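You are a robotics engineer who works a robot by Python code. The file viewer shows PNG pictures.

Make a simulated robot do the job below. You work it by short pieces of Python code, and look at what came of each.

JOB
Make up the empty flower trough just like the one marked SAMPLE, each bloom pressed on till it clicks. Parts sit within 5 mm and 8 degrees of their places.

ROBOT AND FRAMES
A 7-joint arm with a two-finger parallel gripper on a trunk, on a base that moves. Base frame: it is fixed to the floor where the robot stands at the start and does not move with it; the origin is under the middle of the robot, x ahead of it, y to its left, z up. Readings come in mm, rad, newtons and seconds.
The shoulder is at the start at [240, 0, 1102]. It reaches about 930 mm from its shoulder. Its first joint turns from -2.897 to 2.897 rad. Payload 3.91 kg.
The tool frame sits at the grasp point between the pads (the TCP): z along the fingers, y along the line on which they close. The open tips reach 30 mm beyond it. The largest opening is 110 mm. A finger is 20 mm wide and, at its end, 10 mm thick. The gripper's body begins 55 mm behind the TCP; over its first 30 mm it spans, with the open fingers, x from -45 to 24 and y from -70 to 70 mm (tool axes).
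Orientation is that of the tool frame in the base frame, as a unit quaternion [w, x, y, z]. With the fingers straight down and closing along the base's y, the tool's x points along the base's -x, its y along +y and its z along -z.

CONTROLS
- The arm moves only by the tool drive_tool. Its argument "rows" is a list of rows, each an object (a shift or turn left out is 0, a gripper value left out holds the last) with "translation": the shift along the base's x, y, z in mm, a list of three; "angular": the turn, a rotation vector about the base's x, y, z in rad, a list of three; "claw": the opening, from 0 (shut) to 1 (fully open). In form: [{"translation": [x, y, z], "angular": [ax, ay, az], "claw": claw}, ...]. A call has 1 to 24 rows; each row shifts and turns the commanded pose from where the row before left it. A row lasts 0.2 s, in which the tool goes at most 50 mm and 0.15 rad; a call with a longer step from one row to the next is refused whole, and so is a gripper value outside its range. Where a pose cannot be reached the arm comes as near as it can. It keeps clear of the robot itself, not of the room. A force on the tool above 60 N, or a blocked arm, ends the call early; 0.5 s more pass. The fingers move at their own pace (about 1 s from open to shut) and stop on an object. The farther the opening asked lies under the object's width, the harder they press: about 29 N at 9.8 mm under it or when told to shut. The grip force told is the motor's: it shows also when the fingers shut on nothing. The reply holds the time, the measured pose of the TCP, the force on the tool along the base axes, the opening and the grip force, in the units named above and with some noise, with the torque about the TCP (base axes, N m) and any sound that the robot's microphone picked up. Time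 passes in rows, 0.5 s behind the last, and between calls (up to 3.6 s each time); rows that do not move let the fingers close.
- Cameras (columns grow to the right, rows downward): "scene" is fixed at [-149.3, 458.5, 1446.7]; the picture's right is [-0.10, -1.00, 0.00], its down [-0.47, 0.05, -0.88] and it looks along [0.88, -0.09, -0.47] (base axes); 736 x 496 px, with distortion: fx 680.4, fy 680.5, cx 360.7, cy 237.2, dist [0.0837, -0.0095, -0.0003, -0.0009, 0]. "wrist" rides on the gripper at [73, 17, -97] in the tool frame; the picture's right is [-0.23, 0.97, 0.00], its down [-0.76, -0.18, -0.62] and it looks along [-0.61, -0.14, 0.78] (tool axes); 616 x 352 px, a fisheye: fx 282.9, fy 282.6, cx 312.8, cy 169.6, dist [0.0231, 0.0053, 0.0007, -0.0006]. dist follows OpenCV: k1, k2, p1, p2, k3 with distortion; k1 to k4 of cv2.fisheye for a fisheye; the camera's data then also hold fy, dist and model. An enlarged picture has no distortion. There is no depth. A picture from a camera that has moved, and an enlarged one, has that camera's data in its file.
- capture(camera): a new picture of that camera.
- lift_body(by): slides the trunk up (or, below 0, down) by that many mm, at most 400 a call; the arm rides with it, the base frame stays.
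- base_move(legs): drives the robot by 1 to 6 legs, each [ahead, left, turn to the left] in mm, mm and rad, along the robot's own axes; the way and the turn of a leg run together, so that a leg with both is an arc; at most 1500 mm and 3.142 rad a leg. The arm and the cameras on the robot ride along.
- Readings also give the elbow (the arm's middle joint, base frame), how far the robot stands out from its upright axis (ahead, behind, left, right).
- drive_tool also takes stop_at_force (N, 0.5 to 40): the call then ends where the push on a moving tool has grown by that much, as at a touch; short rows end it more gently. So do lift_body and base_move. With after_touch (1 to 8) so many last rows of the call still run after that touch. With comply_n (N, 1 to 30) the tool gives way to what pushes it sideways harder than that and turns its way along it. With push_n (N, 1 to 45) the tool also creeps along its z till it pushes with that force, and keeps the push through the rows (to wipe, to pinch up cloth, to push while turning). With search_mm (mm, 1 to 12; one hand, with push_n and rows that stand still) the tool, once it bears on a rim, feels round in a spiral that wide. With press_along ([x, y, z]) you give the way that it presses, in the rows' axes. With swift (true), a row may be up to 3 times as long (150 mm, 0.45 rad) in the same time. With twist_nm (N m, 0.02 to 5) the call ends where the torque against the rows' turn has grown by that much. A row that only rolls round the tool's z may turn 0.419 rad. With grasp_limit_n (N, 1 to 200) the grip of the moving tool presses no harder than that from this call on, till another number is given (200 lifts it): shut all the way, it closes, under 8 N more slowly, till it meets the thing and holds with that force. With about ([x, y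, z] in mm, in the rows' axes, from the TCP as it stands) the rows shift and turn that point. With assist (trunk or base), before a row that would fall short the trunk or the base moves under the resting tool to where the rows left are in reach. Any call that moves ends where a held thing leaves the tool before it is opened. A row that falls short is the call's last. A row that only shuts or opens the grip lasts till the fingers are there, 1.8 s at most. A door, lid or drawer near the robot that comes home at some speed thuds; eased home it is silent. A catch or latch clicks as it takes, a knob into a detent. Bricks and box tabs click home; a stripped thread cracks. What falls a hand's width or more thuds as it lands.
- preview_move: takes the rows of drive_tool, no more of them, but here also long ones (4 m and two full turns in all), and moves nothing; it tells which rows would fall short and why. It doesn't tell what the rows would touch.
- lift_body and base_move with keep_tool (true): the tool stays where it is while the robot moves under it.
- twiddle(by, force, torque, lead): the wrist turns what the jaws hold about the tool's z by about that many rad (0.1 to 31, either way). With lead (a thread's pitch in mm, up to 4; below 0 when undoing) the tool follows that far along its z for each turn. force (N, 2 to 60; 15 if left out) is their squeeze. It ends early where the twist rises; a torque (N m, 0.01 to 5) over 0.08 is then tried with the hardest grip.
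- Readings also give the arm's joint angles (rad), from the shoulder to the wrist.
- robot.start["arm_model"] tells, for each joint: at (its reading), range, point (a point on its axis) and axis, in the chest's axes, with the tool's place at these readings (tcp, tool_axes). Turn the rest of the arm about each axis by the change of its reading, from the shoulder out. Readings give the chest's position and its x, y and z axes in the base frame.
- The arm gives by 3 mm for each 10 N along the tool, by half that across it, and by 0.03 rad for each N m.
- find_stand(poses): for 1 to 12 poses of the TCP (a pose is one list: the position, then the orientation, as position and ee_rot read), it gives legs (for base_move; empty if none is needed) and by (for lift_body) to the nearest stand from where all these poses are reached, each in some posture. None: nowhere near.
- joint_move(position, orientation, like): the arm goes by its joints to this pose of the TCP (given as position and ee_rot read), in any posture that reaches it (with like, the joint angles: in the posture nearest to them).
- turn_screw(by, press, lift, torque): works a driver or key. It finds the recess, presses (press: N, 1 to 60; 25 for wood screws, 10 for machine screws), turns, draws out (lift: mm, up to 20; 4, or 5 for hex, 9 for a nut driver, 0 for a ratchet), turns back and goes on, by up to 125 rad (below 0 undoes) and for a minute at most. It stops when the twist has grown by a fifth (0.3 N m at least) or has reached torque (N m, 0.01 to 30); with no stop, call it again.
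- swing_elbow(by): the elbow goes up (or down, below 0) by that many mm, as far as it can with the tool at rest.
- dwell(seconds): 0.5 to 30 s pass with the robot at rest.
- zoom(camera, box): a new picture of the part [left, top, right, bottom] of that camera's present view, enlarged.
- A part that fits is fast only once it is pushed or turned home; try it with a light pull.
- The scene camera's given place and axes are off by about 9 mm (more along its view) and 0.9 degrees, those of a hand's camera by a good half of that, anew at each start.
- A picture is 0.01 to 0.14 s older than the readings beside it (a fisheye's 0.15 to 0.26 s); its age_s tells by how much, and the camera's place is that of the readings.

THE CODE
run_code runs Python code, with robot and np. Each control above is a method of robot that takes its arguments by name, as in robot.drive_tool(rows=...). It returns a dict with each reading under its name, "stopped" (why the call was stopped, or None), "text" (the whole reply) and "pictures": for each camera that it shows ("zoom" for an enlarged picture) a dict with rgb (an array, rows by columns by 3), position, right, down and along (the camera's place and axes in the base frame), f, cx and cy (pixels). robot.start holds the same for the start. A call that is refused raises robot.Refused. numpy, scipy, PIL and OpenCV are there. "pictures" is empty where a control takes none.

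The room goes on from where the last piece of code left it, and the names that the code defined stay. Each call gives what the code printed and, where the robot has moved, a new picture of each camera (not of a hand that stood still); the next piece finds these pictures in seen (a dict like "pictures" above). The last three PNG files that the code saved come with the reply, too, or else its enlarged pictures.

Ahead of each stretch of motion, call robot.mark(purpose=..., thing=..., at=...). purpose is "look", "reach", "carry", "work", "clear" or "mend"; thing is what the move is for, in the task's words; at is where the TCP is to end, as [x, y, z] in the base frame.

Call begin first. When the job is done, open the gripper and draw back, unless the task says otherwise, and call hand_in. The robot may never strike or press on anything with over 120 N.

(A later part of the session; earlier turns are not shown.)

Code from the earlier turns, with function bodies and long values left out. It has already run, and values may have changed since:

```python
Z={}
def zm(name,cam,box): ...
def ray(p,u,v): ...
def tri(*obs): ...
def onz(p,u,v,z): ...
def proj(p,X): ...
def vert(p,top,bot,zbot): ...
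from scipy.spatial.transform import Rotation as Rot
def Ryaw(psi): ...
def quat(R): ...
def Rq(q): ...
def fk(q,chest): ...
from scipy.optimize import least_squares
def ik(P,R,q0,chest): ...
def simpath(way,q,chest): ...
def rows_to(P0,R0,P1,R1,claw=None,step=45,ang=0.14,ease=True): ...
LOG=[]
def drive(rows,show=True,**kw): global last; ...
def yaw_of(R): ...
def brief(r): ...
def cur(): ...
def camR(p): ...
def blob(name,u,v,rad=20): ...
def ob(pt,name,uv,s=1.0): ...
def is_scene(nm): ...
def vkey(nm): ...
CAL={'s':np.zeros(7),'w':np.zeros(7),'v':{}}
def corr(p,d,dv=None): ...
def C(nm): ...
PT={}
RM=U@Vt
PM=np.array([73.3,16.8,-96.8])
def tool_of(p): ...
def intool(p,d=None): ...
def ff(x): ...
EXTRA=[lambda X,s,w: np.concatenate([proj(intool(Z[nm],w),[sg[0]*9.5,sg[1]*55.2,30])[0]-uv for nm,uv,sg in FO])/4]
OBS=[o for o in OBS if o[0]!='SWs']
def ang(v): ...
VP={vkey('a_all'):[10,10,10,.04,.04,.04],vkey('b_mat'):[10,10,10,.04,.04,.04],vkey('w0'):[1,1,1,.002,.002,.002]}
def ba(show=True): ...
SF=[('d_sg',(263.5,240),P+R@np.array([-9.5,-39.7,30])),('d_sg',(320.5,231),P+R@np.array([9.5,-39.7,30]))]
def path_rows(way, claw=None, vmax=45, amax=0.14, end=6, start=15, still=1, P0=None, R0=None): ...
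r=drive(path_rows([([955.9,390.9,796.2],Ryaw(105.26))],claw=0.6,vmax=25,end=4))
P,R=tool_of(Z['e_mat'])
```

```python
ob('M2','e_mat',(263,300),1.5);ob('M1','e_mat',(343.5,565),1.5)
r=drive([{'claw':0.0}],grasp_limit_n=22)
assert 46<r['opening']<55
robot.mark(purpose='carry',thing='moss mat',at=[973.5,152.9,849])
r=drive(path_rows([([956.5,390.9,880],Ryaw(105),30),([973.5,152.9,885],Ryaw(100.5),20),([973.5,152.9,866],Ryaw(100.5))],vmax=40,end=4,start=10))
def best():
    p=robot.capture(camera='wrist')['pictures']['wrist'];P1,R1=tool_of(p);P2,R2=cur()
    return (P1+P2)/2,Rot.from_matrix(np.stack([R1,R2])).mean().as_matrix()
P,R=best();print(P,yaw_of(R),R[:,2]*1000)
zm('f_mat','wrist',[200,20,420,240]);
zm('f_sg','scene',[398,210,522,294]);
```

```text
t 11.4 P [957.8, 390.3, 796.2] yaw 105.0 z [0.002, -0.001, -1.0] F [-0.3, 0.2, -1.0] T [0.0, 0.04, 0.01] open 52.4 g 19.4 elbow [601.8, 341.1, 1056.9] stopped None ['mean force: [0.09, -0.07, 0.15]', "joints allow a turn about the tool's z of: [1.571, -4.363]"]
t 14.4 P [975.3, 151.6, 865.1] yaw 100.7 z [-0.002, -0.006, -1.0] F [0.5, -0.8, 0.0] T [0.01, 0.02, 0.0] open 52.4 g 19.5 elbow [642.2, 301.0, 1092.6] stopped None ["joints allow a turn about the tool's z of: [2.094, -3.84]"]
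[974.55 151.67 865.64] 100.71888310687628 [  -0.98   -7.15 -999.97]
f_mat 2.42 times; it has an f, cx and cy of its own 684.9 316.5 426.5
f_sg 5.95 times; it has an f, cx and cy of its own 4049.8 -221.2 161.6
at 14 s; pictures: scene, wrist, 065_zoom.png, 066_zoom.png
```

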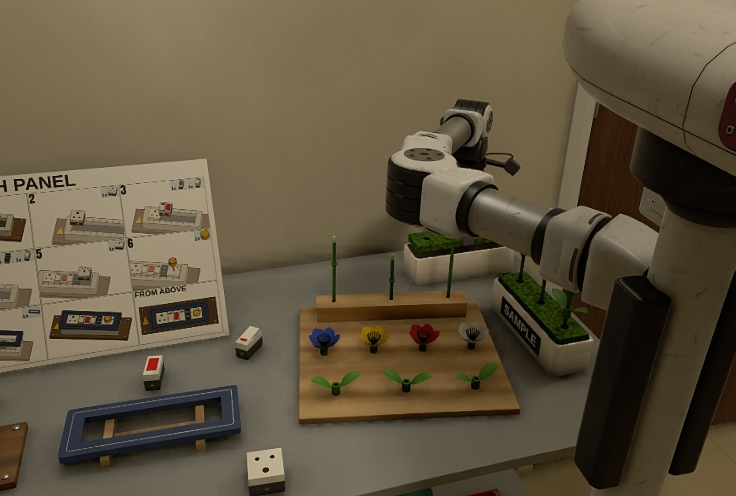

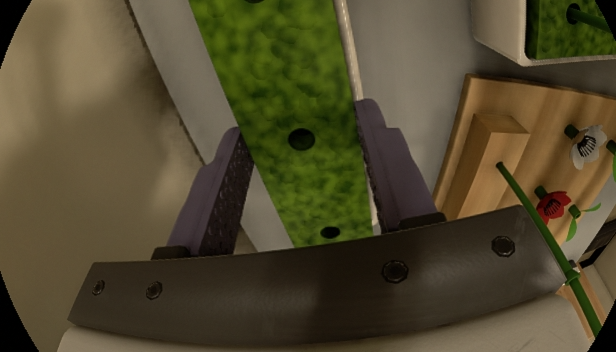

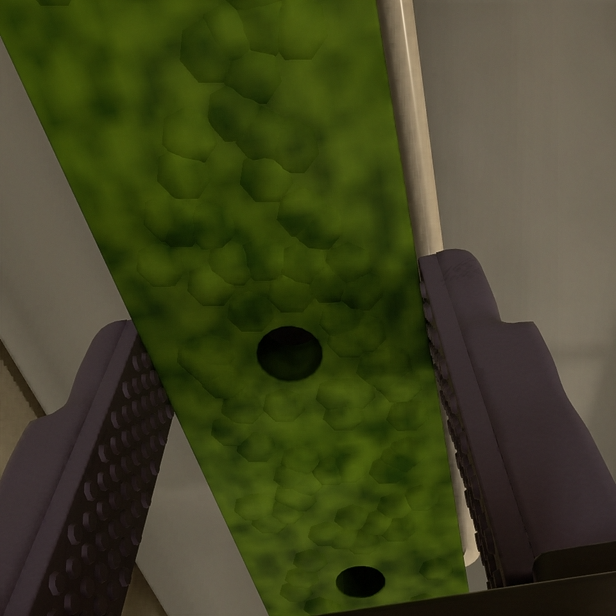

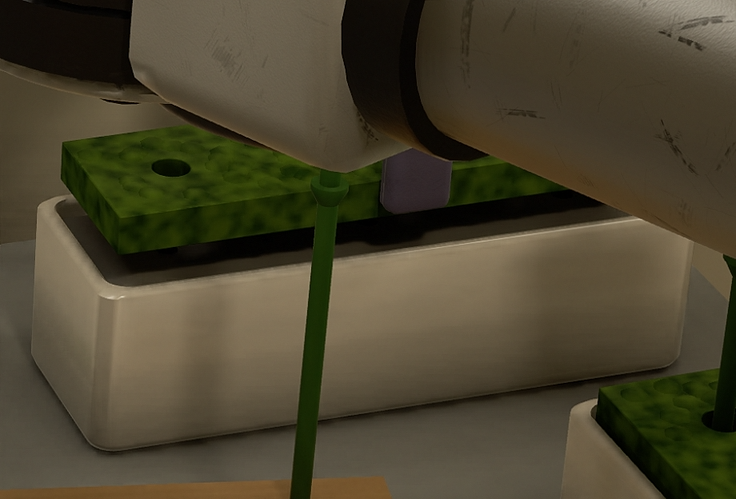

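```python
zm('f_block','wrist',[460,90,560,190]);
zm('f_s','wrist',[510,0,590,70]);
print(proj(C('f_block'),[PT[k] for k in ('Bt','Kfr','Knr')]),proj(C('f_s'),PT['S1']))
it=intool(Z['f_mat']);m2=onz(it,289.5,353,24);m1=onz(it,360,581,24);print(m2,m1,P+R@m2,P+R@m1,PT['T2'],PT['T1'])
print('scene hole',onz(C('f_sg'),171,167,841.8),proj(C('f_sg'),P+R@m1))
for nm,l in (('b_trough',[(47,25),(392,604),(524,552),(277,0)]),('trough',[(55,205),(103,282),(680,203),(605,130)])):
    print([onz(C(nm),*uv,817.5)-PT['T2'] for uv in l])
```

```text
f_block 3.48 times; it has an f, cx and cy of its own 985.5 -561.6 450.5
f_s 2.57 times; it has an f, cx and cy of its own 726.0 -627.2 846.9
[[199.11 437.49]
 [163.16 306.8 ]
 [386.5  303.73]] [[450.43 207.16]]
[-1.37 -0.24 24.  ] [-71.58  -0.12  24.  ] [974.51 152.89 841.63] [961.33 221.85 841.15] [973.46 152.93 812.5 ] [960.75 221.48 812.5 ]
scene hole [961.86 221.47 841.8 ] [[170.03 169.64]]
[array([ 45.07, -89.98,   5.  ]), array([  6.63, 102.69,   5.  ]), array([-46.51,  90.87,   5.  ]), array([-15.62, -82.73,   5.  ])]
[array([ 10.34, 101.52,   5.  ]), array([-40.81,  94.38,   5.  ]), array([  -5.88, -102.49,    5.  ]), array([ 46.45, -92.21,   5.  ])]
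at 14 s; pictures: 068_zoom.png, 069_zoom.png
```

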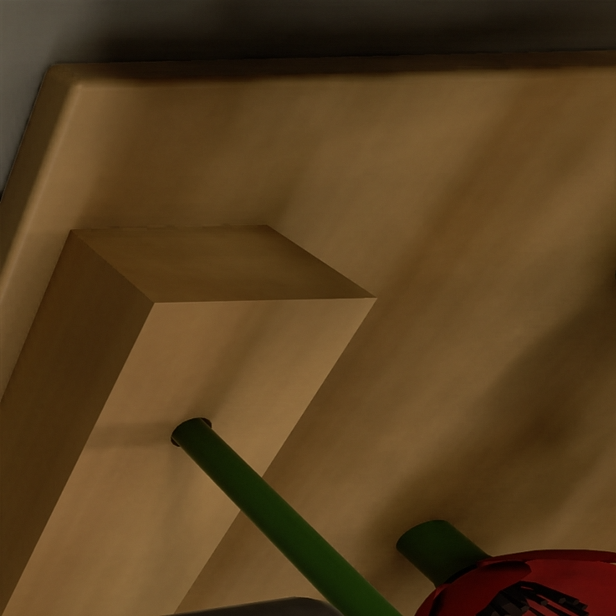

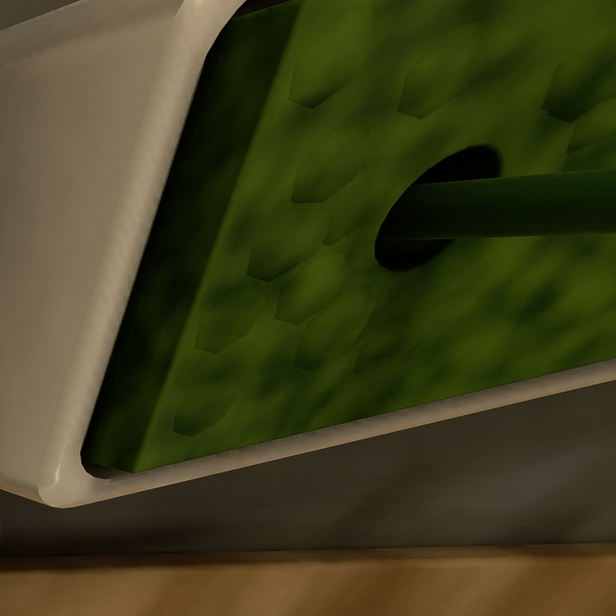

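```python
for pt,nm,uv in [('Bt','f_block',(191,432)),('Kfr','f_block',(155,303)),('Knr','f_block',(377,297)),('S1','f_s',(437,208)),('M1f','f_mat',(360,581)),('M1f','f_sg',(171,167))]: ob(pt,nm,uv,1.5)
ba(show=['T1','T2','T3','M1f','Bt','Bs','Bm'])
def tool_fit(nm):
    c=C(nm);it=intool(Z[nm]);R=camR(c)@camR(it).T;return c['position']-R@it['position'],R
Pf,Rf=tool_fit('f_mat');print(Pf,yaw_of(Rf),Rf[:,2]*1000,Pf+Rf@m2,ang(PT['T1']-PT['T3']))
def fk_read(r):
    A=np.array(CH_A);p,Rr,_=fk(np.array(r['joint angles']),np.zeros(3));return CH_P+A.T@p,A.T@Rr
CH_A=np.mean([l['chest axes'] for l in LOG],0);CH_P=np.mean([l['chest position'] for l in LOG],0)
for l in LOG:
    p,Rr=fk_read(l);print(l['position'],p-np.array(l['position']),Rot.from_matrix(Rr@Rq(l['ee_rot']).T).as_rotvec()*1000,l['chest position'],l['chest axes'][0])
```

```text
cost 14.835964050274104 n 71
scene [  0.44   0.52 -10.73] [-2.72  1.25 -6.32  0.05] sd [2.78 3.6  2.91] [2.79 2.17 1.59 0.99]
wrist [ 4.83 -1.61 10.71] [-1.6   2.26  4.24  0.15] sd [0.43 0.52 0.42] [3.43 2.42 2.08 0.98]
[ 335.1 -237.5 1180.7] [-0.05 -0.14  0.51] [ 0.59 -1.05 -0.88]
[ 715.2  -56.2 1181.9] [ 0.85 -2.06  1.66] [-3.86  0.75 -3.78]
[ 907.1   60.9 1136.3] [ 4.85 -3.3  -2.44] [-7.01 -8.4   1.39]
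[958.6 316.1 893.6] [-0.49 -0.34 -0.01] [ 0.64 -0.9   0.03]
[959.3 321.8 944.9] [ 0.21 -0.06  0.03] [-0.06  0.46 -0.36]
[970.9  77.4 963.6] [ 0.2   0.36 -0.28] [-0.9   1.06  0.72]
Bm [824.61 407.46 800.17] [0.56 0.5  0.55]
Bs [822.48 307.57 800.28] [0.58 0.46 0.61]
Bt [820.95 207.66 800.15] [0.65 0.55 0.55]
M1f [960.28 221.89 842.61] [0.58 0.59 0.6 ]
T1 [960.82 221.65 812.56] [0.59 0.43 0.55]
T2 [973.67 153.16 812.56] [0.69 0.53 0.56]
T3 [986.58  84.65 812.55] [0.83 0.65 0.56]
[973.48 151.94 866.67] 100.73184075964006 [  -0.9    -7.45 -999.97] [973.44 153.15 842.66] 100.64701663057015
[755.8, 6.6, 1085.4] [ 0.52  0.04 -0.55] [ 0.8  -0.5   3.31] [264.2, 57.9, 1101.5] [0.9881, 0.1541, 0.0]
[922.5, 134.4, 1040.5] [-0.24  0.36 -0.73] [ 1.07 -3.14  0.79] [264.2, 58.0, 1101.5] [0.9881, 0.1541, 0.0]
[956.5, 397.3, 848.7] [0.01 0.11 0.64] [ 1.14  2.25 -1.82] [264.4, 58.0, 1101.5] [0.9881, 0.154, -0.0002]
[957.9, 390.3, 796.2] [ 0.42 -0.26  0.45] [-0.18  0.03 -2.06] [264.2, 58.0, 1101.5] [0.9881, 0.1541, 0.0]
[957.8, 390.3, 796.2] [ 0.52 -0.26  0.45] [ 0.19 -2.78 -2.06] [264.2, 57.9, 1101.5] [0.9881, 0.1541, 0.0]
[975.3, 151.6, 865.1] [-0.82  0.51  0.97] [-0.8  -0.14  1.52] [264.2, 58.0, 1102.2] [0.9881, 0.154, -0.0001]
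at 14 s; pictures: none, as the robot has not moved
```

```python
def true_pose():
    return tool_of(robot.capture(camera='wrist')['pictures']['wrist'])
robot.mark(purpose='carry',thing='moss mat',at=[974,152,849])
r=drive([{'translation':[0.1,0,-5]},{'translation':[0.1,0,-5]},{'translation':[0,0,-4]},{'translation':[0,0,-2]},{'translation':[0,0,-1.5]},{'translation':[0,0,-1]},{}],stop_at_force=5)
P,R=true_pose();print(P,yaw_of(R),R[:,2]*1000)
zm('g_mat','wrist',[200,20,420,240]);
zm('g_sg','scene',[398,210,522,294]);
print(proj(C('g_sg'),[PT['T1']+[0,0,13]]))
```

```text
t 16.0 P [974.0, 152.8, 850.1] yaw 100.7 z [-0.001, -0.002, -1.0] F [-0.2, -1.2, 4.2] T [0.14, -0.05, 0.03] open 52.4 g 19.8 elbow [645.1, 297.8, 1086.7] stopped None ["joints allow a turn about the tool's z of: [2.094, -3.84]"]
[974.26 152.82 850.92] 100.67426288873313 [   3.39   -1.23 -999.99]
g_mat 2.42 times; it has an f, cx and cy of its own 684.9 316.5 426.5
g_sg 5.95 times; it has an f, cx and cy of its own 4049.8 -221.2 161.6
[[168.94 213.38]]
at 16 s; pictures: scene, wrist, 072_zoom.png, 073_zoom.png
```

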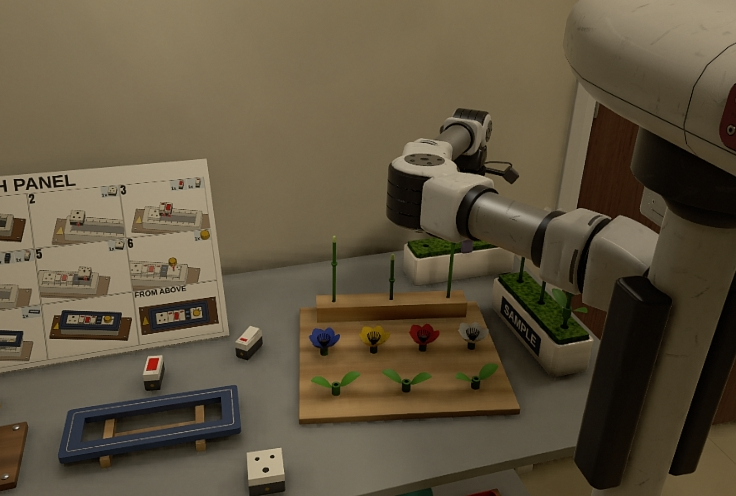

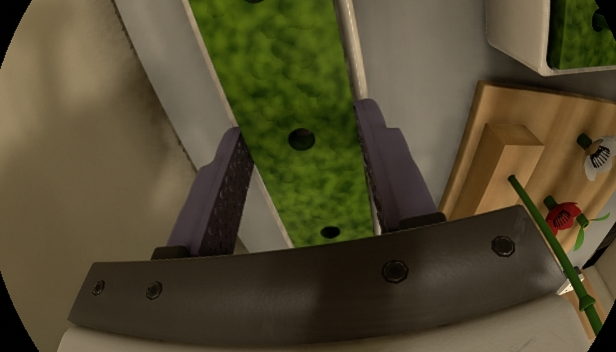

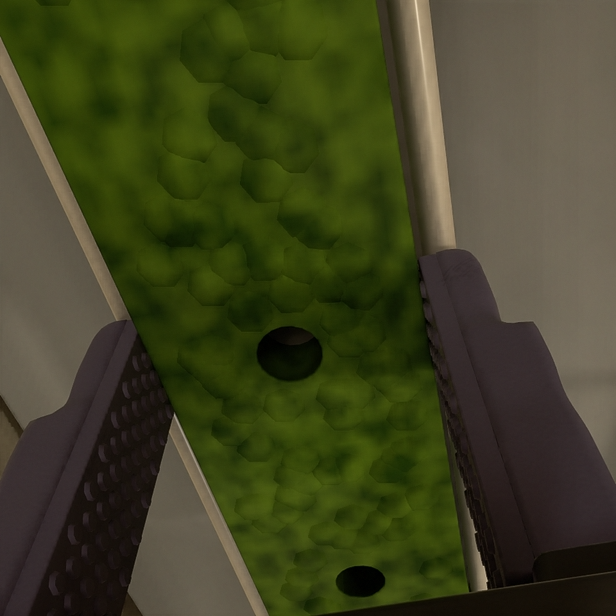

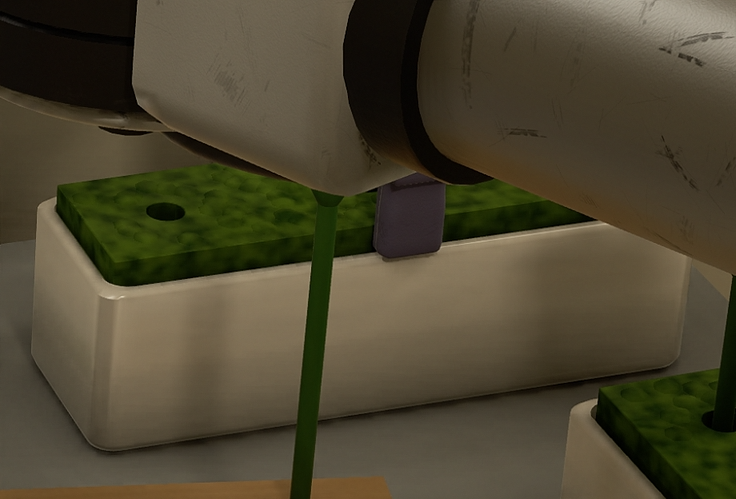

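```python
robot.mark(purpose='clear',thing='moss mat',at=[974,153,912])
r=drive([{'translation':[0,0,0.7],'claw':0.6},{'claw':0.6}])
r=robot.lift_body(by=60);last=r;brief(r);print(r['chest position'])
for nm,o in {'short tip':[('mat',680,155),('b_mat',566,336),('a_blooms',187,562),('w0',425,433)],'short collar':[('mat',676,306),('b_mat',522,236),('a_blooms',167,468)],'tall tip':[('trough',343,22),('a_blooms',78,569),('w0',368,528)],'tall collar':[('trough',329.5,184),('a_blooms',66,448)]}.items():
    print(nm,tri(*[(C(a),u,v) for a,u,v in o]))
print(vert(C('mat'),(333,49),(330,435),800.2),vert(C('mat'),(332.5,209),(330,435),800.2))
```

```text
t 17.4 P [974.1, 153.2, 850.1] yaw 100.7 z [-0.002, 0.001, -1.0] F [0.9, 0.1, 4.1] T [0.0, 0.06, -0.01] open 66.5 g 0.1 elbow [643.5, 297.0, 1086.0] stopped None ["joints allow a turn about the tool's z of: [2.094, -3.84]"]
t 18.5 P [973.1, 152.6, 907.2] yaw 100.7 z [-0.001, -0.002, -1.0] F [-0.4, -0.3, 0.9] T [-0.02, 0.03, -0.01] open 66.6 g 0.1 elbow [649.2, 299.4, 1143.4] stopped None []
[263.7, 57.7, 1159.9]
short tip (array([822.23, 307.59, 890.09]), [0.16, 0.13, 0.48, 0.41])
short collar (array([822.22, 307.33, 840.12]), [0.15, 0.45, 0.36])
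tall tip (array([824.78, 204.7 , 959.48]), [0.25, 0.53, 0.31])
tall collar (array([823.76, 205.07, 909.12]), [0.35, 0.35])
(array([824.33, 407.12, 800.2 ]), array([824.2 , 404.7 , 927.14])) (array([824.33, 407.12, 800.2 ]), array([824.24, 405.46, 876.12]))
at 19 s; pictures: scene, wrist
```

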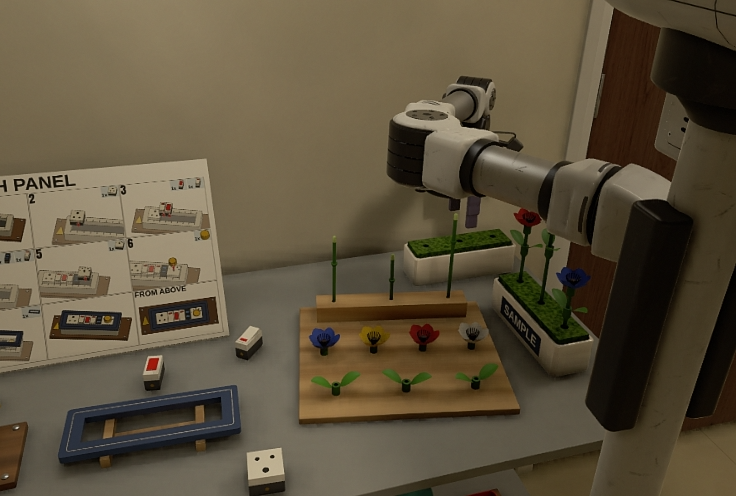

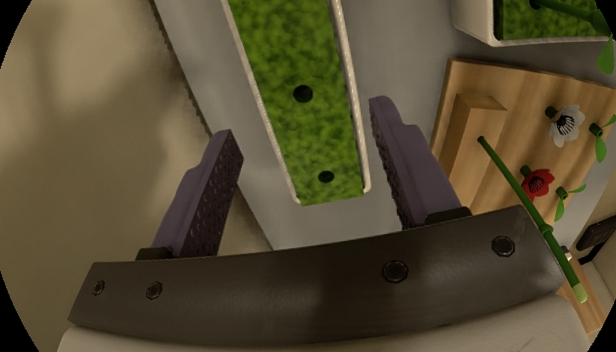

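```python
zm('h_sg','scene',[398,210,522,294]);
print(proj(C('h_sg'),[PT[k]+[0,0,13] for k in ('T1','T2','T3')]))
def go(way,**kw):
    dk={k:kw.pop(k) for k in list(kw) if k in ('stop_at_force','grasp_limit_n')}
    P0,R0=true_pose();rows=path_rows(way,P0=P0,R0=R0,**kw)
    r=drive(rows,**dk);P,R=true_pose();print('   true',P,'yaw %.1f'%yaw_of(R),R[:2,2]*1000,'err',P-np.array(way[-1][0]),'rows',len(rows));return r
robot.mark(purpose='reach',thing='short stem',at=[822.2,307.5,876])
r=go([([890,285,965],Ryaw(75),50),([822.2,307.5,955],Ryaw(65),15),([822.2,307.5,932],Ryaw(65))],claw=0.25,end=4)
zm('i_w','wrist',[250,40,400,200]);
zm('i_sg','scene',[330,220,454,304]);
print(proj(C('i_w'),[PT['Bs'],[822.23,307.59,890.09]]))
P,R=tool_of(Z['i_w']);print(proj(C('i_sg'),[P+R@np.array([a*9.5,b*(r['opening']/2+.2),30]) for b in (-1,1) for a in (-1,1)]))
```

```text
h_sg 5.95 times; it has an f, cx and cy of its own 4049.8 -221.2 161.6
[[168.94 213.38]
 [369.88 185.73]
 [565.61 158.75]]
t 21.7 P [823.2, 308.0, 932.6] yaw 65.0 z [-0.002, 0.003, -1.0] F [-0.7, 0.2, 0.0] T [0.01, 0.02, 0.02] open 27.4 g 0.1 elbow [480.3, 414.3, 1167.1] stopped None ["joints allow a turn about the tool's z of: [1.396, -4.538]"]
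   true [823.52 307.79 932.16] yaw 64.9 [-1.9  2.4] err [1.32 0.29 0.16] rows 11
i_w 3.52 times; it has an f, cx and cy of its own 996.3 258.4 505.0
i_sg 5.94 times; it has an f, cx and cy of its own 4041.6 182.3 102.4
[[232.09 117.31]
 [226.78 316.5 ]]
[[353.38 135.1 ]
 [417.5  146.3 ]
 [323.42 179.67]
 [388.72 191.32]]
at 22 s; pictures: scene, wrist, 078_zoom.png, 082_zoom.png, 083_zoom.png
```

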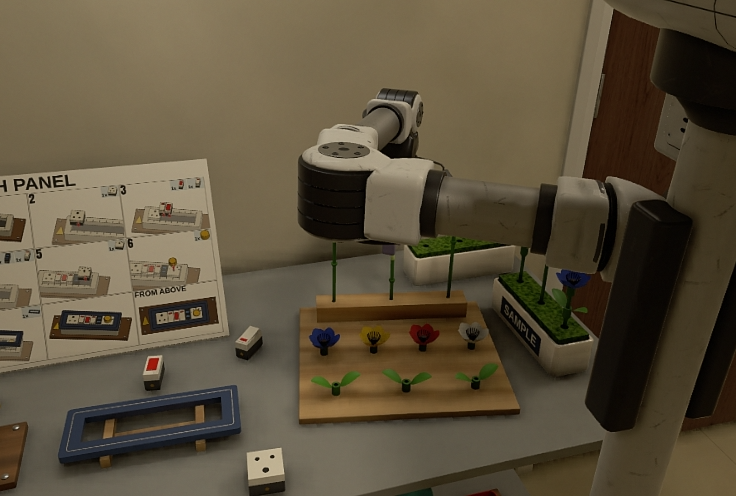

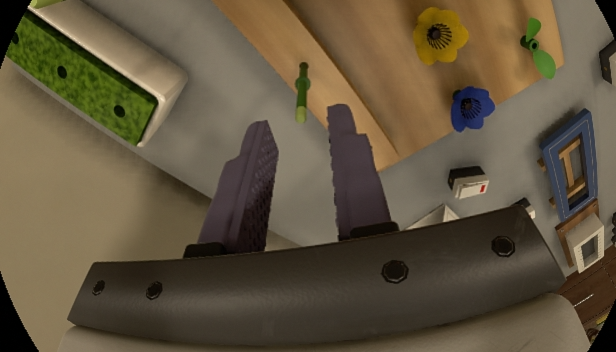

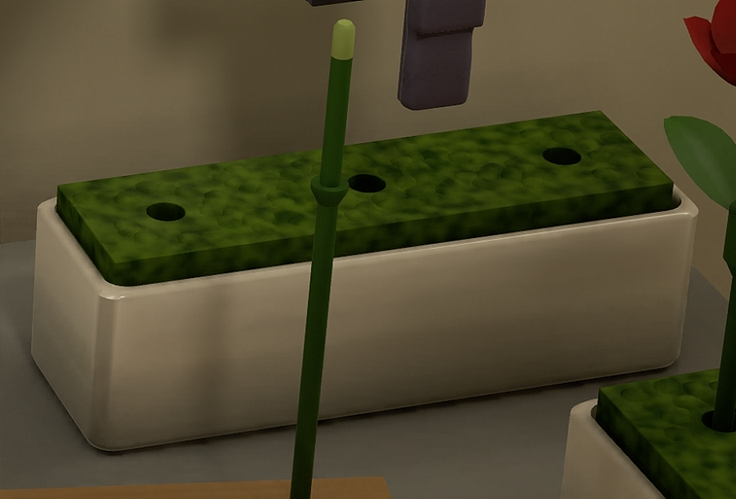

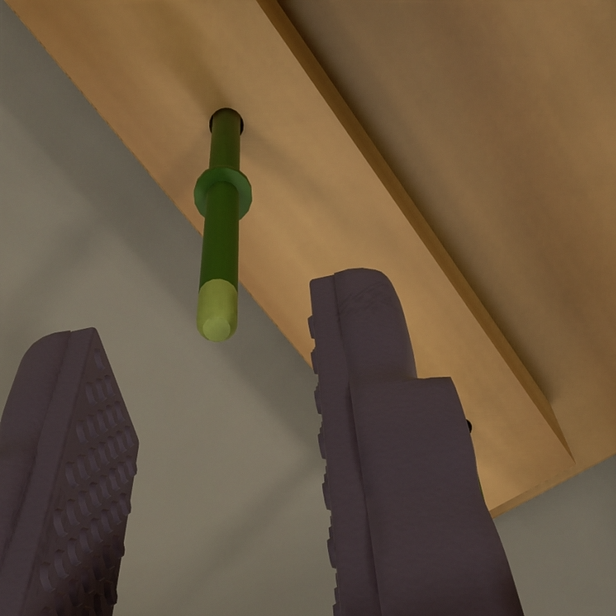

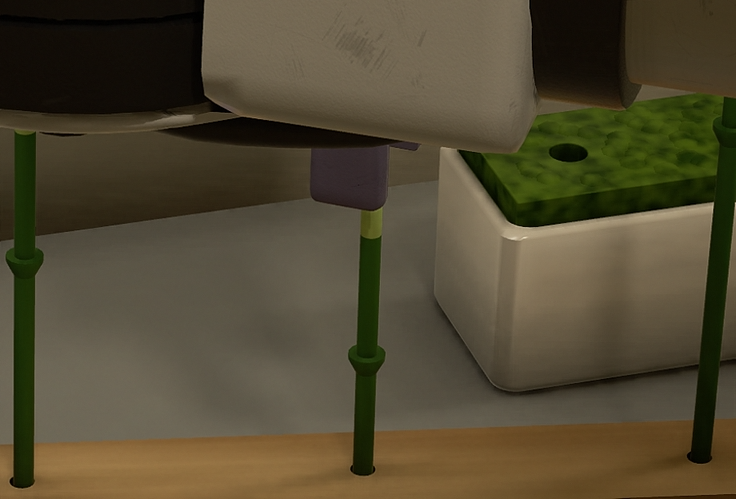

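```python
zm('i_tr','wrist',[50,60,135,130]);
zm('i_bl','wrist',[410,10,505,135]);
zm('i_lf','wrist',[512,15,565,82]);
print(proj(C('i_tr'),[PT[k]+[0,1,13.3] for k in ('T1','T2','T3')]))
```

```text
i_tr 3.33 times; it has an f, cx and cy of its own 943.1 1297.1 654.8
i_bl 3.49 times; it has an f, cx and cy of its own 988.4 -315.9 742.1
i_lf 4.28 times; it has an f, cx and cy of its own 1211.6 -1049.8 1049.7
[[ 530.57  418.12]
 [ 122.37  189.37]
 [-447.32 -129.68]]
at 22 s; pictures: 085_zoom.png, 086_zoom.png, 087_zoom.png
```

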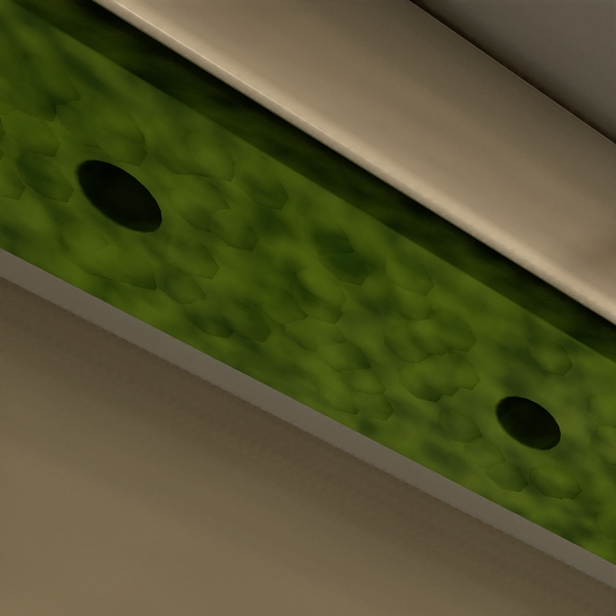

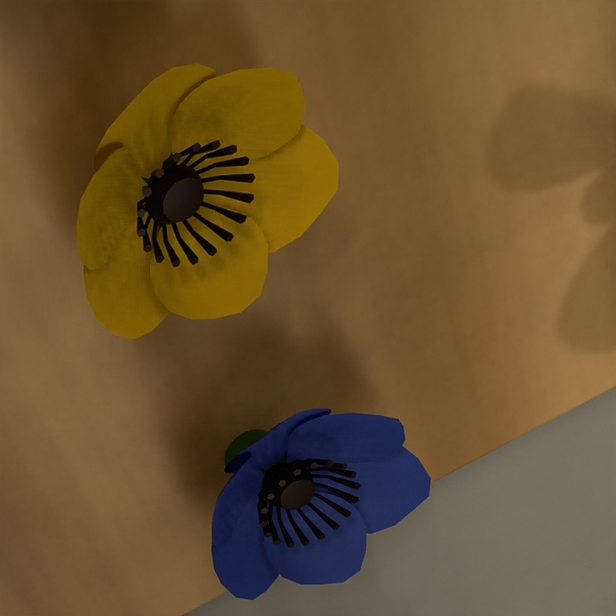

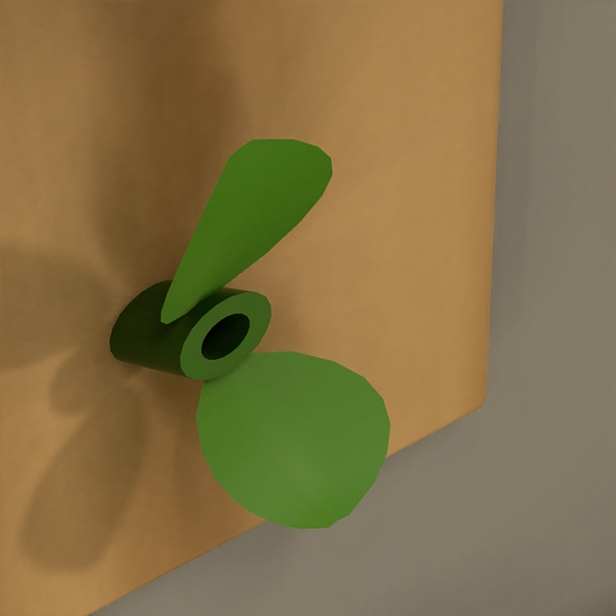

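```python
for pt,nm,uv,s in [('Bs','i_w',(226.5,125),1.5),('Ps','i_w',(216,327.5),1.5),('Ps','mat',(680.5,154.5),1.2),('Ps','b_mat',(566,336),1.2),('Ps','a_blooms',(187,562),1.5),
 ('N1','i_tr',(528.5,422.5),1.5),('N2','i_tr',(120,196),2),('N1','h_sg',(165.5,211),1),('N2','h_sg',(366,183),1),
 ('L1','i_lf',(225.5,336),1.5),('L1','leaves',(189,364.5),1),
 ('Fb','i_bl',(297,493),2),('Fb','leaves',(124.5,134),2),('Fb','a_blooms',(450,467),2),('Fy','i_bl',(182,199),2),('Fy','leaves',(388,123),2),('Fy','a_blooms',(400,364),2),
 ('Fr','leaves2',(138,147),2),('Fr','a_blooms',(339,241),2),('Fr','b_fr',(442,314),2),('Fw','leaves2',(410,136),2),('Fw','a_blooms',(268,97),2),('Fw','b_right',(268,266),2)]: ob(pt,nm,uv,s)
ba()
print([e(PT,CAL['s'],CAL['w']) for e in EXTRA])
print(tool_fit('i_w'),tool_of(Z['i_w']))
```

```text
cost 21.44588131275225 n 94
scene [-1.41 -2.96 -8.65] [-5.31  2.7  -6.42  0.09] sd [2.33 3.12 2.6 ] [2.45 1.83 1.42 0.99]
wrist [ 4.77 -1.34 10.69] [0.61 2.39 5.   0.35] sd [0.37 0.47 0.42] [3.01 1.98 1.86 0.99]
[ 335.1 -237.5 1180.7] [0.17 0.25 0.52] [ 0.39 -1.15 -0.14]
[ 715.2  -56.2 1181.9] [ 0.69 -1.02  2.27] [-4.24  0.45 -2.42]
[ 777.4  248.3 1028.9] [ 0.39 -0.45 -0.21] [ 1.06  1.63 -0.62]
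[ 907.1   60.9 1136.3] [ 3.44 -3.58 -1.75] [-9.17 -6.3   3.27]
[958.6 316.1 893.6] [-0.73 -0.36 -0.02] [ 0.66 -1.21  0.06]
[959.3 321.8 944.9] [-0.   -0.04  0.08] [-0.14 -0.23 -0.31]
[970.9  77.4 963.6] [ 0.08  0.59 -0.15] [-1.27  0.41  1.11]
Bm [825.32 407.4  800.48] [0.5  0.46 0.52]
Bs [823.19 307.67 800.53] [0.47 0.4  0.58]
Bt [821.52 207.83 800.45] [0.54 0.51 0.52]
Cfl [955.48 491.19 772.53] [0.54 0.55 0.56]
Cfr [1006.53  304.5   772.65] [0.71 0.5  0.74]
Cnl [905.23 477.19 772.52] [0.51 0.52 0.56]
Fb [721.1  429.3  796.66] [0.67 0.72 0.84]
Fr [717.92 269.76 796.49] [0.66 0.64 0.83]
Fw [716.41 190.12 796.52] [0.77 0.71 0.92]
Fy [719.54 349.57 796.76] [0.62 0.61 0.86]
Kfr [840.53 177.72 800.31] [0.52 0.51 0.59]
Knr [800.96 178.65 800.29] [0.58 0.54 0.61]
L1 [626.1  416.38 787.12] [0.77 0.68 0.81]
L2 [624.03 311.9  786.67] [0.79 0.69 0.85]
L3 [621.95 207.27 786.67] [0.8  0.69 0.85]
M1 [937.51 458.02 772.68] [0.45 0.5  0.55]
M1f [960.6  222.01 842.66] [0.54 0.57 0.59]
M2 [955.83 390.77 773.1 ] [0.41 0.39 0.62]
M3 [974.47 323.69 772.68] [0.58 0.46 0.55]
N1 [959.16 223.18 827.59] [1.65 0.5  1.23]
N2 [972.5 155.1 827.4] [1.95 0.83 1.36]
Ps [823.38 307.53 890.42] [0.46 0.43 0.57]
S1 [822.14  82.72 826.2 ] [0.66 0.55 0.64]
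S2 [753.94  68.64 826.2 ] [0.76 0.7  0.64]
SBb [720.32  68.81 874.57] [0.99 0.88 1.16]
SBs [651.39  41.08 875.99] [1.04 0.95 1.21]
SC [664.58  23.83 825.29] [0.94 0.83 0.96]
SRb [854.66 100.16 909.89] [1.05 0.84 1.1 ]
T1 [961.28 221.68 812.5 ] [0.5  0.4  0.52]
T2 [974.03 153.26 812.5 ] [0.58 0.48 0.53]
T3 [986.83  84.85 812.5 ] [0.69 0.6  0.53]
[array([ 0.41,  0.36,  0.15, -0.31, -0.12,  0.22, -0.22,  0.27]), array([-0.  ,  0.06,  0.02,  0.12,  0.23, -0.05, -0.03]), array([ 0.55,  0.18, -0.26, -0.27])]
(array([822.71, 307.69, 931.96]), array([[-0.42, -0.91, -0.  ],
       [-0.91,  0.42,  0.  ],
       [-0.  ,  0.  , -1.  ]])) (array([823.52, 307.79, 932.16]), array([[-0.42, -0.91, -0.  ],
       [-0.91,  0.42,  0.  ],
       [-0.  ,  0.  , -1.  ]]))
at 22 s; pictures: none, as the robot has not moved
```

```python
r=go([([823.8,307.7,876],Ryaw(65))],claw=0.18,vmax=25,end=4,still=0)
r=drive([{'claw':0.0}],grasp_limit_n=200)
zm('j_w','wrist',[250,40,400,230]);
zm('j_sg','scene',[330,220,454,304]);
Pg,Rg=true_pose();print(Pg,Rg[:2,2]*1000)
```

```text
t 23.1 P [824.1, 308.3, 876.0] yaw 65.0 z [-0.002, 0.003, -1.0] F [-0.1, 0.3, 0.8] T [-0.03, 0.02, 0.05] open 19.6 g 0.1 elbow [484.9, 411.8, 1134.3] stopped None ["joints allow a turn about the tool's z of: [1.396, -4.712]"]
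   true [824.57 307.12 874.7 ] yaw 64.9 [-3.28  2.63] err [ 0.77 -0.58 -1.3 ] rows 5
t 24.1 P [823.8, 308.6, 876.0] yaw 64.9 z [-0.004, -0.005, -1.0] F [-0.8, 0.9, -0.1] T [0.04, 0.07, 0.0] open 5.1 g 28.9 elbow [481.7, 410.5, 1136.1] stopped None ['mean force: [-0.32, 0.25, 0.04]', "joints allow a turn about the tool's z of: [1.396, -4.712]"]
j_w 2.98 times; it has an f, cx and cy of its own 843.3 266.0 427.4
j_sg 5.94 times; it has an f, cx and cy of its own 4041.6 182.3 102.4
[824.99 307.73 876.56] [-3.77 -4.51]
at 24 s; pictures: scene, wrist, 092_zoom.png, 093_zoom.png
```

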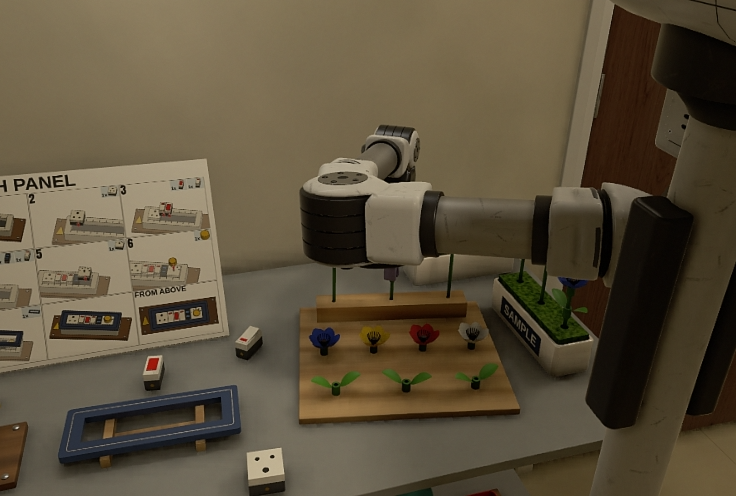

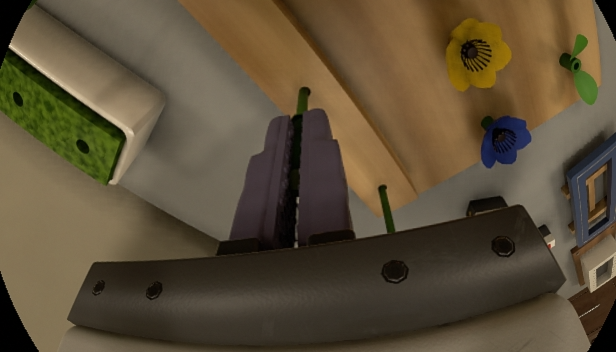

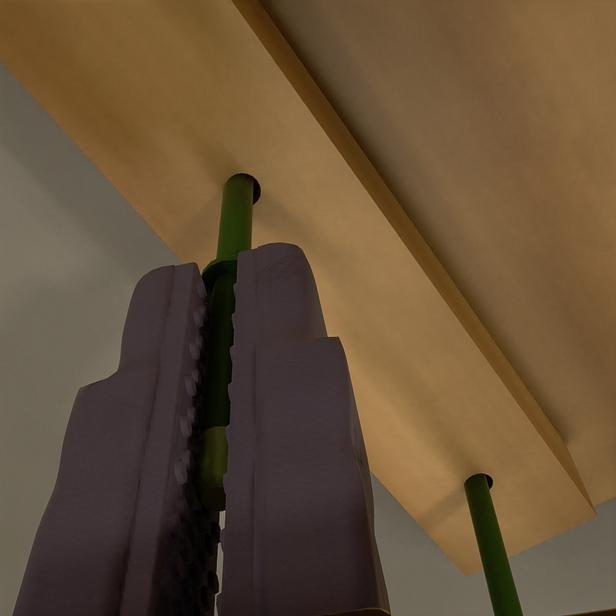

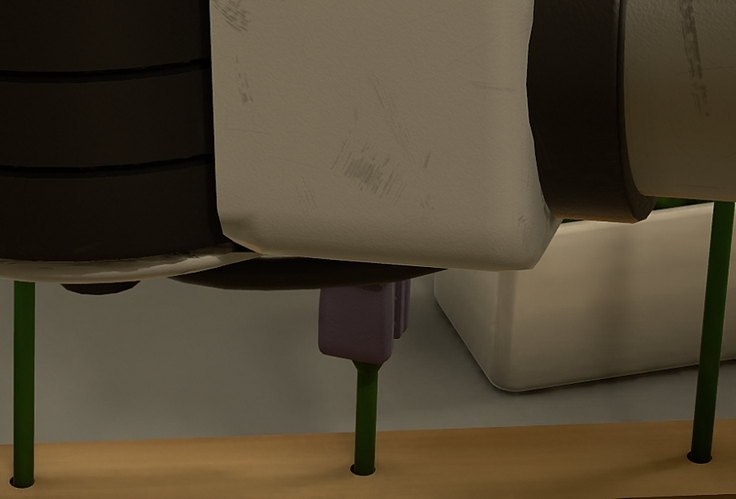

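```python
def fk_read(r):
    p,Rr,_=fk(np.array(r['joint angles']),np.zeros(3));U,_,Vt=np.linalg.svd(CH_A.T@Rr)
    return np.r_[CH_P[:2],r['chest position'][2]]+CH_A.T@p,U@Vt
byclock={l['clock']:l for l in LOG}
for l in LOG:
    p,Rr=fk_read(l);print(l['clock'],p,Rr[:2,2]*1000,'read-fk',np.array(l['position'])-p,Rot.from_matrix(Rq(l['ee_rot'])@Rr.T).as_rotvec()*1000,l['chest position'],l['trunk travel left (down, up)'])
ob('Bs','j_w',(243,190),2);ob('Bm','j_w',(479,483),1.5)
for nm,t in (('d_mat',8.2),('e_mat',10.2),('f_mat',14.4),('g_mat',16.0),('i_w',21.7),('j_w',24.1)):
    p,Rr=fk_read(byclock[t]);a,b=tool_of(Z[nm]);c,d=tool_fit(nm)
    print(nm,'cam-fk',a-p,Rot.from_matrix(b@Rr.T).as_rotvec()*1000,'fit-fk',c-p,Rot.from_matrix(d@Rr.T).as_rotvec()*1000)
```

```text
4.0 [ 756.32    6.64 1084.74] [0.5 0.8] read-fk [-0.52 -0.04  0.66] [-0.8   0.5  -3.31] [264.2, 57.9, 1101.5] [-617.0, 66.0]
5.9 [ 922.26  134.76 1039.65] [-3.9  -0.47] read-fk [ 0.24 -0.36  0.85] [-1.07  3.14 -0.79] [264.2, 58.0, 1101.5] [-617.0, 66.0]
8.2 [956.51 397.41 849.23] [2.96 4.72] read-fk [-0.01 -0.11 -0.53] [-1.14 -2.25  1.82] [264.4, 58.0, 1101.5] [-617.0, 66.0]
10.2 [958.32 390.04 796.53] [ 4.36 -1.04] read-fk [-0.42  0.26 -0.33] [ 0.18 -0.03  2.06] [264.2, 58.0, 1101.5] [-617.0, 66.0]
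11.4 [958.32 390.04 796.53] [ 4.36 -1.04] read-fk [-0.52  0.26 -0.33] [-0.19  2.78  2.06] [264.2, 57.9, 1101.5] [-617.0, 66.0]
14.4 [974.48 152.11 866.65] [-2.14 -6.7 ] read-fk [ 0.82 -0.51 -1.55] [ 0.8   0.14 -1.52] [264.2, 58.0, 1102.2] [-617.0, 66.0]
16.0 [974.53 151.98 849.36] [-1.79 -1.79] read-fk [-0.53  0.82  0.74] [ 0.25 -0.52 -0.68] [263.8, 57.8, 1102.3] [-617.0, 66.0]
17.4 [975.09 152.68 850.34] [0.63 1.34] read-fk [-0.99  0.52 -0.24] [-0.06  2.17 -0.5 ] [263.9, 57.9, 1102.3] [-617.0, 65.0]
21.7 [823.55 307.69 932.26] [-3.08  5.33] read-fk [-0.35  0.31  0.34] [-1.96 -0.93 -0.11] [263.9, 57.8, 1159.5] [-677.0, 5.0]
23.1 [824.64 307.23 875.46] [-3.87  4.2 ] read-fk [-0.54  1.07  0.54] [-0.83 -1.72  0.54] [264.2, 58.4, 1162.7] [-677.0, 5.0]
24.1 [824.4  308.56 875.41] [-6.19 -3.3 ] read-fk [-0.6   0.04  0.59] [-1.62 -2.21 -2.53] [264.1, 58.5, 1162.7] [-677.0, 5.0]
d_mat cam-fk [-0.59  0.04 -0.72] [ 1.05 -4.39  0.62] fit-fk [-0.57  0.07 -0.79] [ 1.21 -4.76  0.71]
e_mat cam-fk [-1.86  0.9   0.01] [-2.24 -1.6   1.32] fit-fk [-0.98  0.57 -0.24] [-2.87 -2.53  0.52]
f_mat cam-fk [-0.68 -0.38 -0.48] [-1.7  -2.49 -1.24] fit-fk [-0.79  0.1   0.08] [-0.39 -1.53 -1.87]
g_mat cam-fk [-0.27  0.85  1.56] [ 0.56 -5.18 -1.33] fit-fk [-0.27  0.85  1.56] [ 0.56 -5.18 -1.33]
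i_w cam-fk [-0.03  0.1  -0.1 ] [-2.93 -1.18 -1.71] fit-fk [-0.83  0.   -0.29] [-3.21  0.16 -0.2 ]
j_w cam-fk [ 0.59 -0.83  1.15] [-1.22 -2.42 -0.6 ] fit-fk [ 0.59 -0.83  1.15] [-1.22 -2.42 -0.6 ]
at 24 s; pictures: none, as the robot has not moved
```

```python
import copy
RAW={k:dict(v) for k,v in Z.items()}
VT={'d':8.2,'e':10.2,'f':14.4,'g':16.0,'i':21.7,'j':24.1}
def mix(r,p,w):
    a=[fk_read(r),(np.array(r['position']),Rq(r['ee_rot'])),tool_of(p)]
    return sum(wi*x[0] for wi,x in zip(w,a)),Rot.from_matrix(np.stack([x[1] for x in a])).mean(weights=np.array(w)+1e-9).as_matrix()
def repose(p,P,R):
    q=dict(p);q['position']=P+R@PM;q['right'],q['down'],q['along']=(R@RM).T;return q
for w in ((0,0,1),(0,1,0),(1,0,0),(.5,.25,.25)):
    for nm in RAW:
        if nm[1]=='_' and nm[0] in VT and not is_scene(nm): Z[nm]=repose(RAW[nm],*mix(byclock[VT[nm[0]]],RAW[nm],w))
    print(w);ba(show=['T3','Bs'])
```

```text
(0, 0, 1)
cost 21.85377622671917 n 96
scene [-1.37 -3.4  -8.52] [-5.62  2.69 -6.53  0.09] sd [2.26 3.06 2.54] [2.41 1.79 1.41 0.99]
wrist [ 4.76 -1.29 10.71] [1.08 2.48 5.12 0.39] sd [0.37 0.46 0.42] [2.87 1.97 1.81 0.99]
[ 335.1 -237.5 1180.7] [0.16 0.31 0.54] [ 0.27 -1.15 -0.06]
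[ 715.2  -56.2 1181.9] [ 0.6  -0.94  2.22] [-4.52  0.44 -2.44]
[ 777.4  248.3 1028.9] [ 0.33 -0.41 -0.2 ] [ 0.97  1.48 -0.67]
[779.2 248.8 973.8] [ 0.11 -0.08  0.05] [0.29 0.19 0.01]
[ 907.1   60.9 1136.3] [ 3.26 -3.61 -1.8 ] [-9.58 -6.06  3.31]
[958.6 316.1 893.6] [-0.73 -0.35 -0.02] [ 0.63 -1.22  0.06]
[959.3 321.8 944.9] [-0.01 -0.03  0.07] [-0.19 -0.26 -0.26]
[970.9  77.4 963.6] [ 0.07  0.6  -0.18] [-1.31  0.42  1.1 ]
Bs [823.28 307.59 800.58] [0.41 0.36 0.57]
T3 [986.89  84.84 812.53] [0.68 0.59 0.52]
(0, 1, 0)
cost 22.14048612454602 n 96
scene [ -2.13  -1.97 -10.12] [-4.66  3.09 -6.38  0.13] sd [2.27 3.05 2.57] [2.4  1.8  1.42 1.  ]
wrist [ 4.76 -1.21 10.72] [1.31 2.24 5.12 0.21] sd [0.37 0.46 0.42] [2.87 1.97 1.82 0.97]
[ 335.1 -237.5 1180.7] [0.05 0.12 0.47] [ 0.41 -1.27 -0.16]
[ 715.2  -56.2 1181.9] [-0.3  -1.15  1.88] [-4.53  2.01 -2.41]
[ 777.2  248.3 1029.3] [ 0.17 -0.55 -0.14] [ 1.06  0.95 -0.35]
[777.9 249.8 973.3] [-0.47  0.03  0.1 ] [ 0.01 -1.26 -0.21]
[ 907.1   60.9 1136.3] [ 3.11 -3.67 -1.95] [-9.45 -6.4   3.31]
[960.2 315.2 893.1] [-0.24 -0.12  0.02] [ 0.28 -0.5   0.03]
[960.2 321.9 945.3] [-0.18  0.01  0.17] [-0.31 -0.81 -0.34]
[972.6  77.  962.3] [ 0.43  0.56 -0.46] [-1.07  1.98  1.14]
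Bs [823.28 307.87 800.01] [0.42 0.37 0.56]
T3 [987.35  84.58 812.04] [0.69 0.59 0.52]
(1, 0, 0)
cost 17.385259136582828 n 96
scene [-2.18 -2.85 -9.42] [-5.22  3.16 -6.25  0.09] sd [2.24 3.03 2.49] [2.38 1.78 1.39 0.99]
wrist [ 5.12 -1.23 10.82] [1.57 0.34 4.23 0.12] sd [0.36 0.45 0.42] [2.86 1.9  1.8  0.97]
[ 335.1 -237.5 1180.7] [0.3  0.39 0.15] [-0.02  0.04  0.53]
[ 715.2  -56.2 1181.9] [ 0.3  -1.    1.95] [-4.88  2.29 -1.22]
[ 777.6  247.8 1028.9] [ 0.36 -0.36 -0.25] [ 0.92  1.04 -0.17]
[778.9 249.5 972.7] [-0.35  0.16  0.04] [-0.45 -0.94 -0.01]
[ 907.1   60.9 1136.3] [ 3.23 -3.34 -2.01] [-9.29 -5.44  4.33]
[960.3 321.9 945.7] [-0.24 -0.26  0.12] [ 0.39 -0.82 -0.77]
[960.5 315.  893.4] [-0.01 -0.05  0.02] [ 0.14 -0.02 -0.01]
[971.9  77.6 964. ] [ 0.15  0.21 -0.13] [-0.48  0.59  0.69]
Bs [823.34 307.87 800.3 ] [0.41 0.36 0.56]
T3 [987.12  84.71 812.28] [0.68 0.56 0.51]
(0.5, 0.25, 0.25)
cost 17.868727537675632 n 96
scene [-1.95 -2.78 -9.38] [-5.2   3.01 -6.37  0.1 ] sd [2.24 3.03 2.51] [2.38 1.78 1.4  0.99]
wrist [ 4.93 -1.23 10.77] [1.39 1.38 4.69 0.21] sd [0.36 0.45 0.42] [2.86 1.92 1.8  0.97]
[ 335.1 -237.5 1180.7] [0.2  0.3  0.33] [ 0.16 -0.6   0.2 ]
[ 715.2  -56.2 1181.9] [ 0.2  -1.02  2.  ] [-4.7   1.79 -1.84]
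[ 777.5  248.1 1029. ] [ 0.31 -0.42 -0.21] [ 0.98  1.14 -0.34]
[778.7 249.4 973.1] [-0.26  0.06  0.06] [-0.15 -0.73 -0.06]
[ 907.1   60.9 1136.3] [ 3.19 -3.5  -1.94] [-9.43 -5.79  3.81]
[960.  315.3 893.4] [-0.22 -0.14  0.01] [ 0.3  -0.46  0.02]
[960.  321.8 945.4] [-0.16 -0.13  0.12] [ 0.07 -0.65 -0.54]
[971.8  77.4 963.5] [ 0.2   0.39 -0.22] [-0.84  0.88  0.92]
Bs [823.3 307.8 800.3] [0.41 0.36 0.56]
T3 [987.12  84.71 812.28] [0.68 0.57 0.52]
at 24 s; pictures: none, as the robot has not moved
```

```python
WM=(.7,.15,.15)
for nm in RAW:
    if nm[1]=='_' and nm[0] in VT and not is_scene(nm): Z[nm]=repose(RAW[nm],*mix(byclock[VT[nm[0]]],RAW[nm],WM))
ba(show=False)
def zm(name,cam,box):
    p=robot.zoom(camera=cam,box=box)['pictures']['zoom'];RAW[name]=p
    Z[name]=repose(p,*mix(last,p,WM)) if cam=='wrist' else p;return Z[name]
def true_pose(): return mix(last,robot.capture(camera='wrist')['pictures']['wrist'],WM)
P,R=true_pose()
robot.mark(purpose='carry',thing='short stem',at=[987.1,84.7,895])
r=go([([P[0],P[1],965],Ryaw(65),35),([910,260,965],Ryaw(68),50),([987.1,84.7,962],Ryaw(70),15),([987.1,84.7,940],Ryaw(70))],start=8,end=4)
zm('k_w','wrist',[265,45,345,125]);
zm('k_sg','scene',[430,180,554,264]);
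print(proj(C('k_w'),[PT['T3'],PT['T3']+[0,1,14]]),proj(C('k_sg'),[PT['T3'],PT['T3']+[0,0,14],PT['T3']+[0,0,28]]))
```

```text
cost 17.42373813853707 n 96
scene [-2.04 -2.81 -9.4 ] [-5.21  3.07 -6.32  0.09] sd [2.24 3.03 2.5 ] [2.38 1.78 1.4  0.99]
wrist [ 5.   -1.23 10.79] [1.46 0.97 4.51 0.17] sd [0.36 0.45 0.42] [2.86 1.9  1.8  0.97]
t 27.6 P [986.0, 82.9, 940.4] yaw 70.0 z [0.003, -0.0, -1.0] F [0.4, -0.1, -0.4] T [0.0, 0.01, -0.06] open 5.1 g 29.0 elbow [672.0, 263.5, 1165.7] stopped None ["joints allow a turn about the tool's z of: [1.571, -4.363]"]
   true [986.21  83.12 940.73] yaw 69.9 [2.7  1.58] err [-0.89 -1.58  0.73] rows 15
[[315.42 201.36]
 [318.72 254.81]] [[373.01 371.76]
 [377.2  334.43]
 [381.44 296.73]]
at 28 s; pictures: scene, wrist, 100_zoom.png, 101_zoom.png
```

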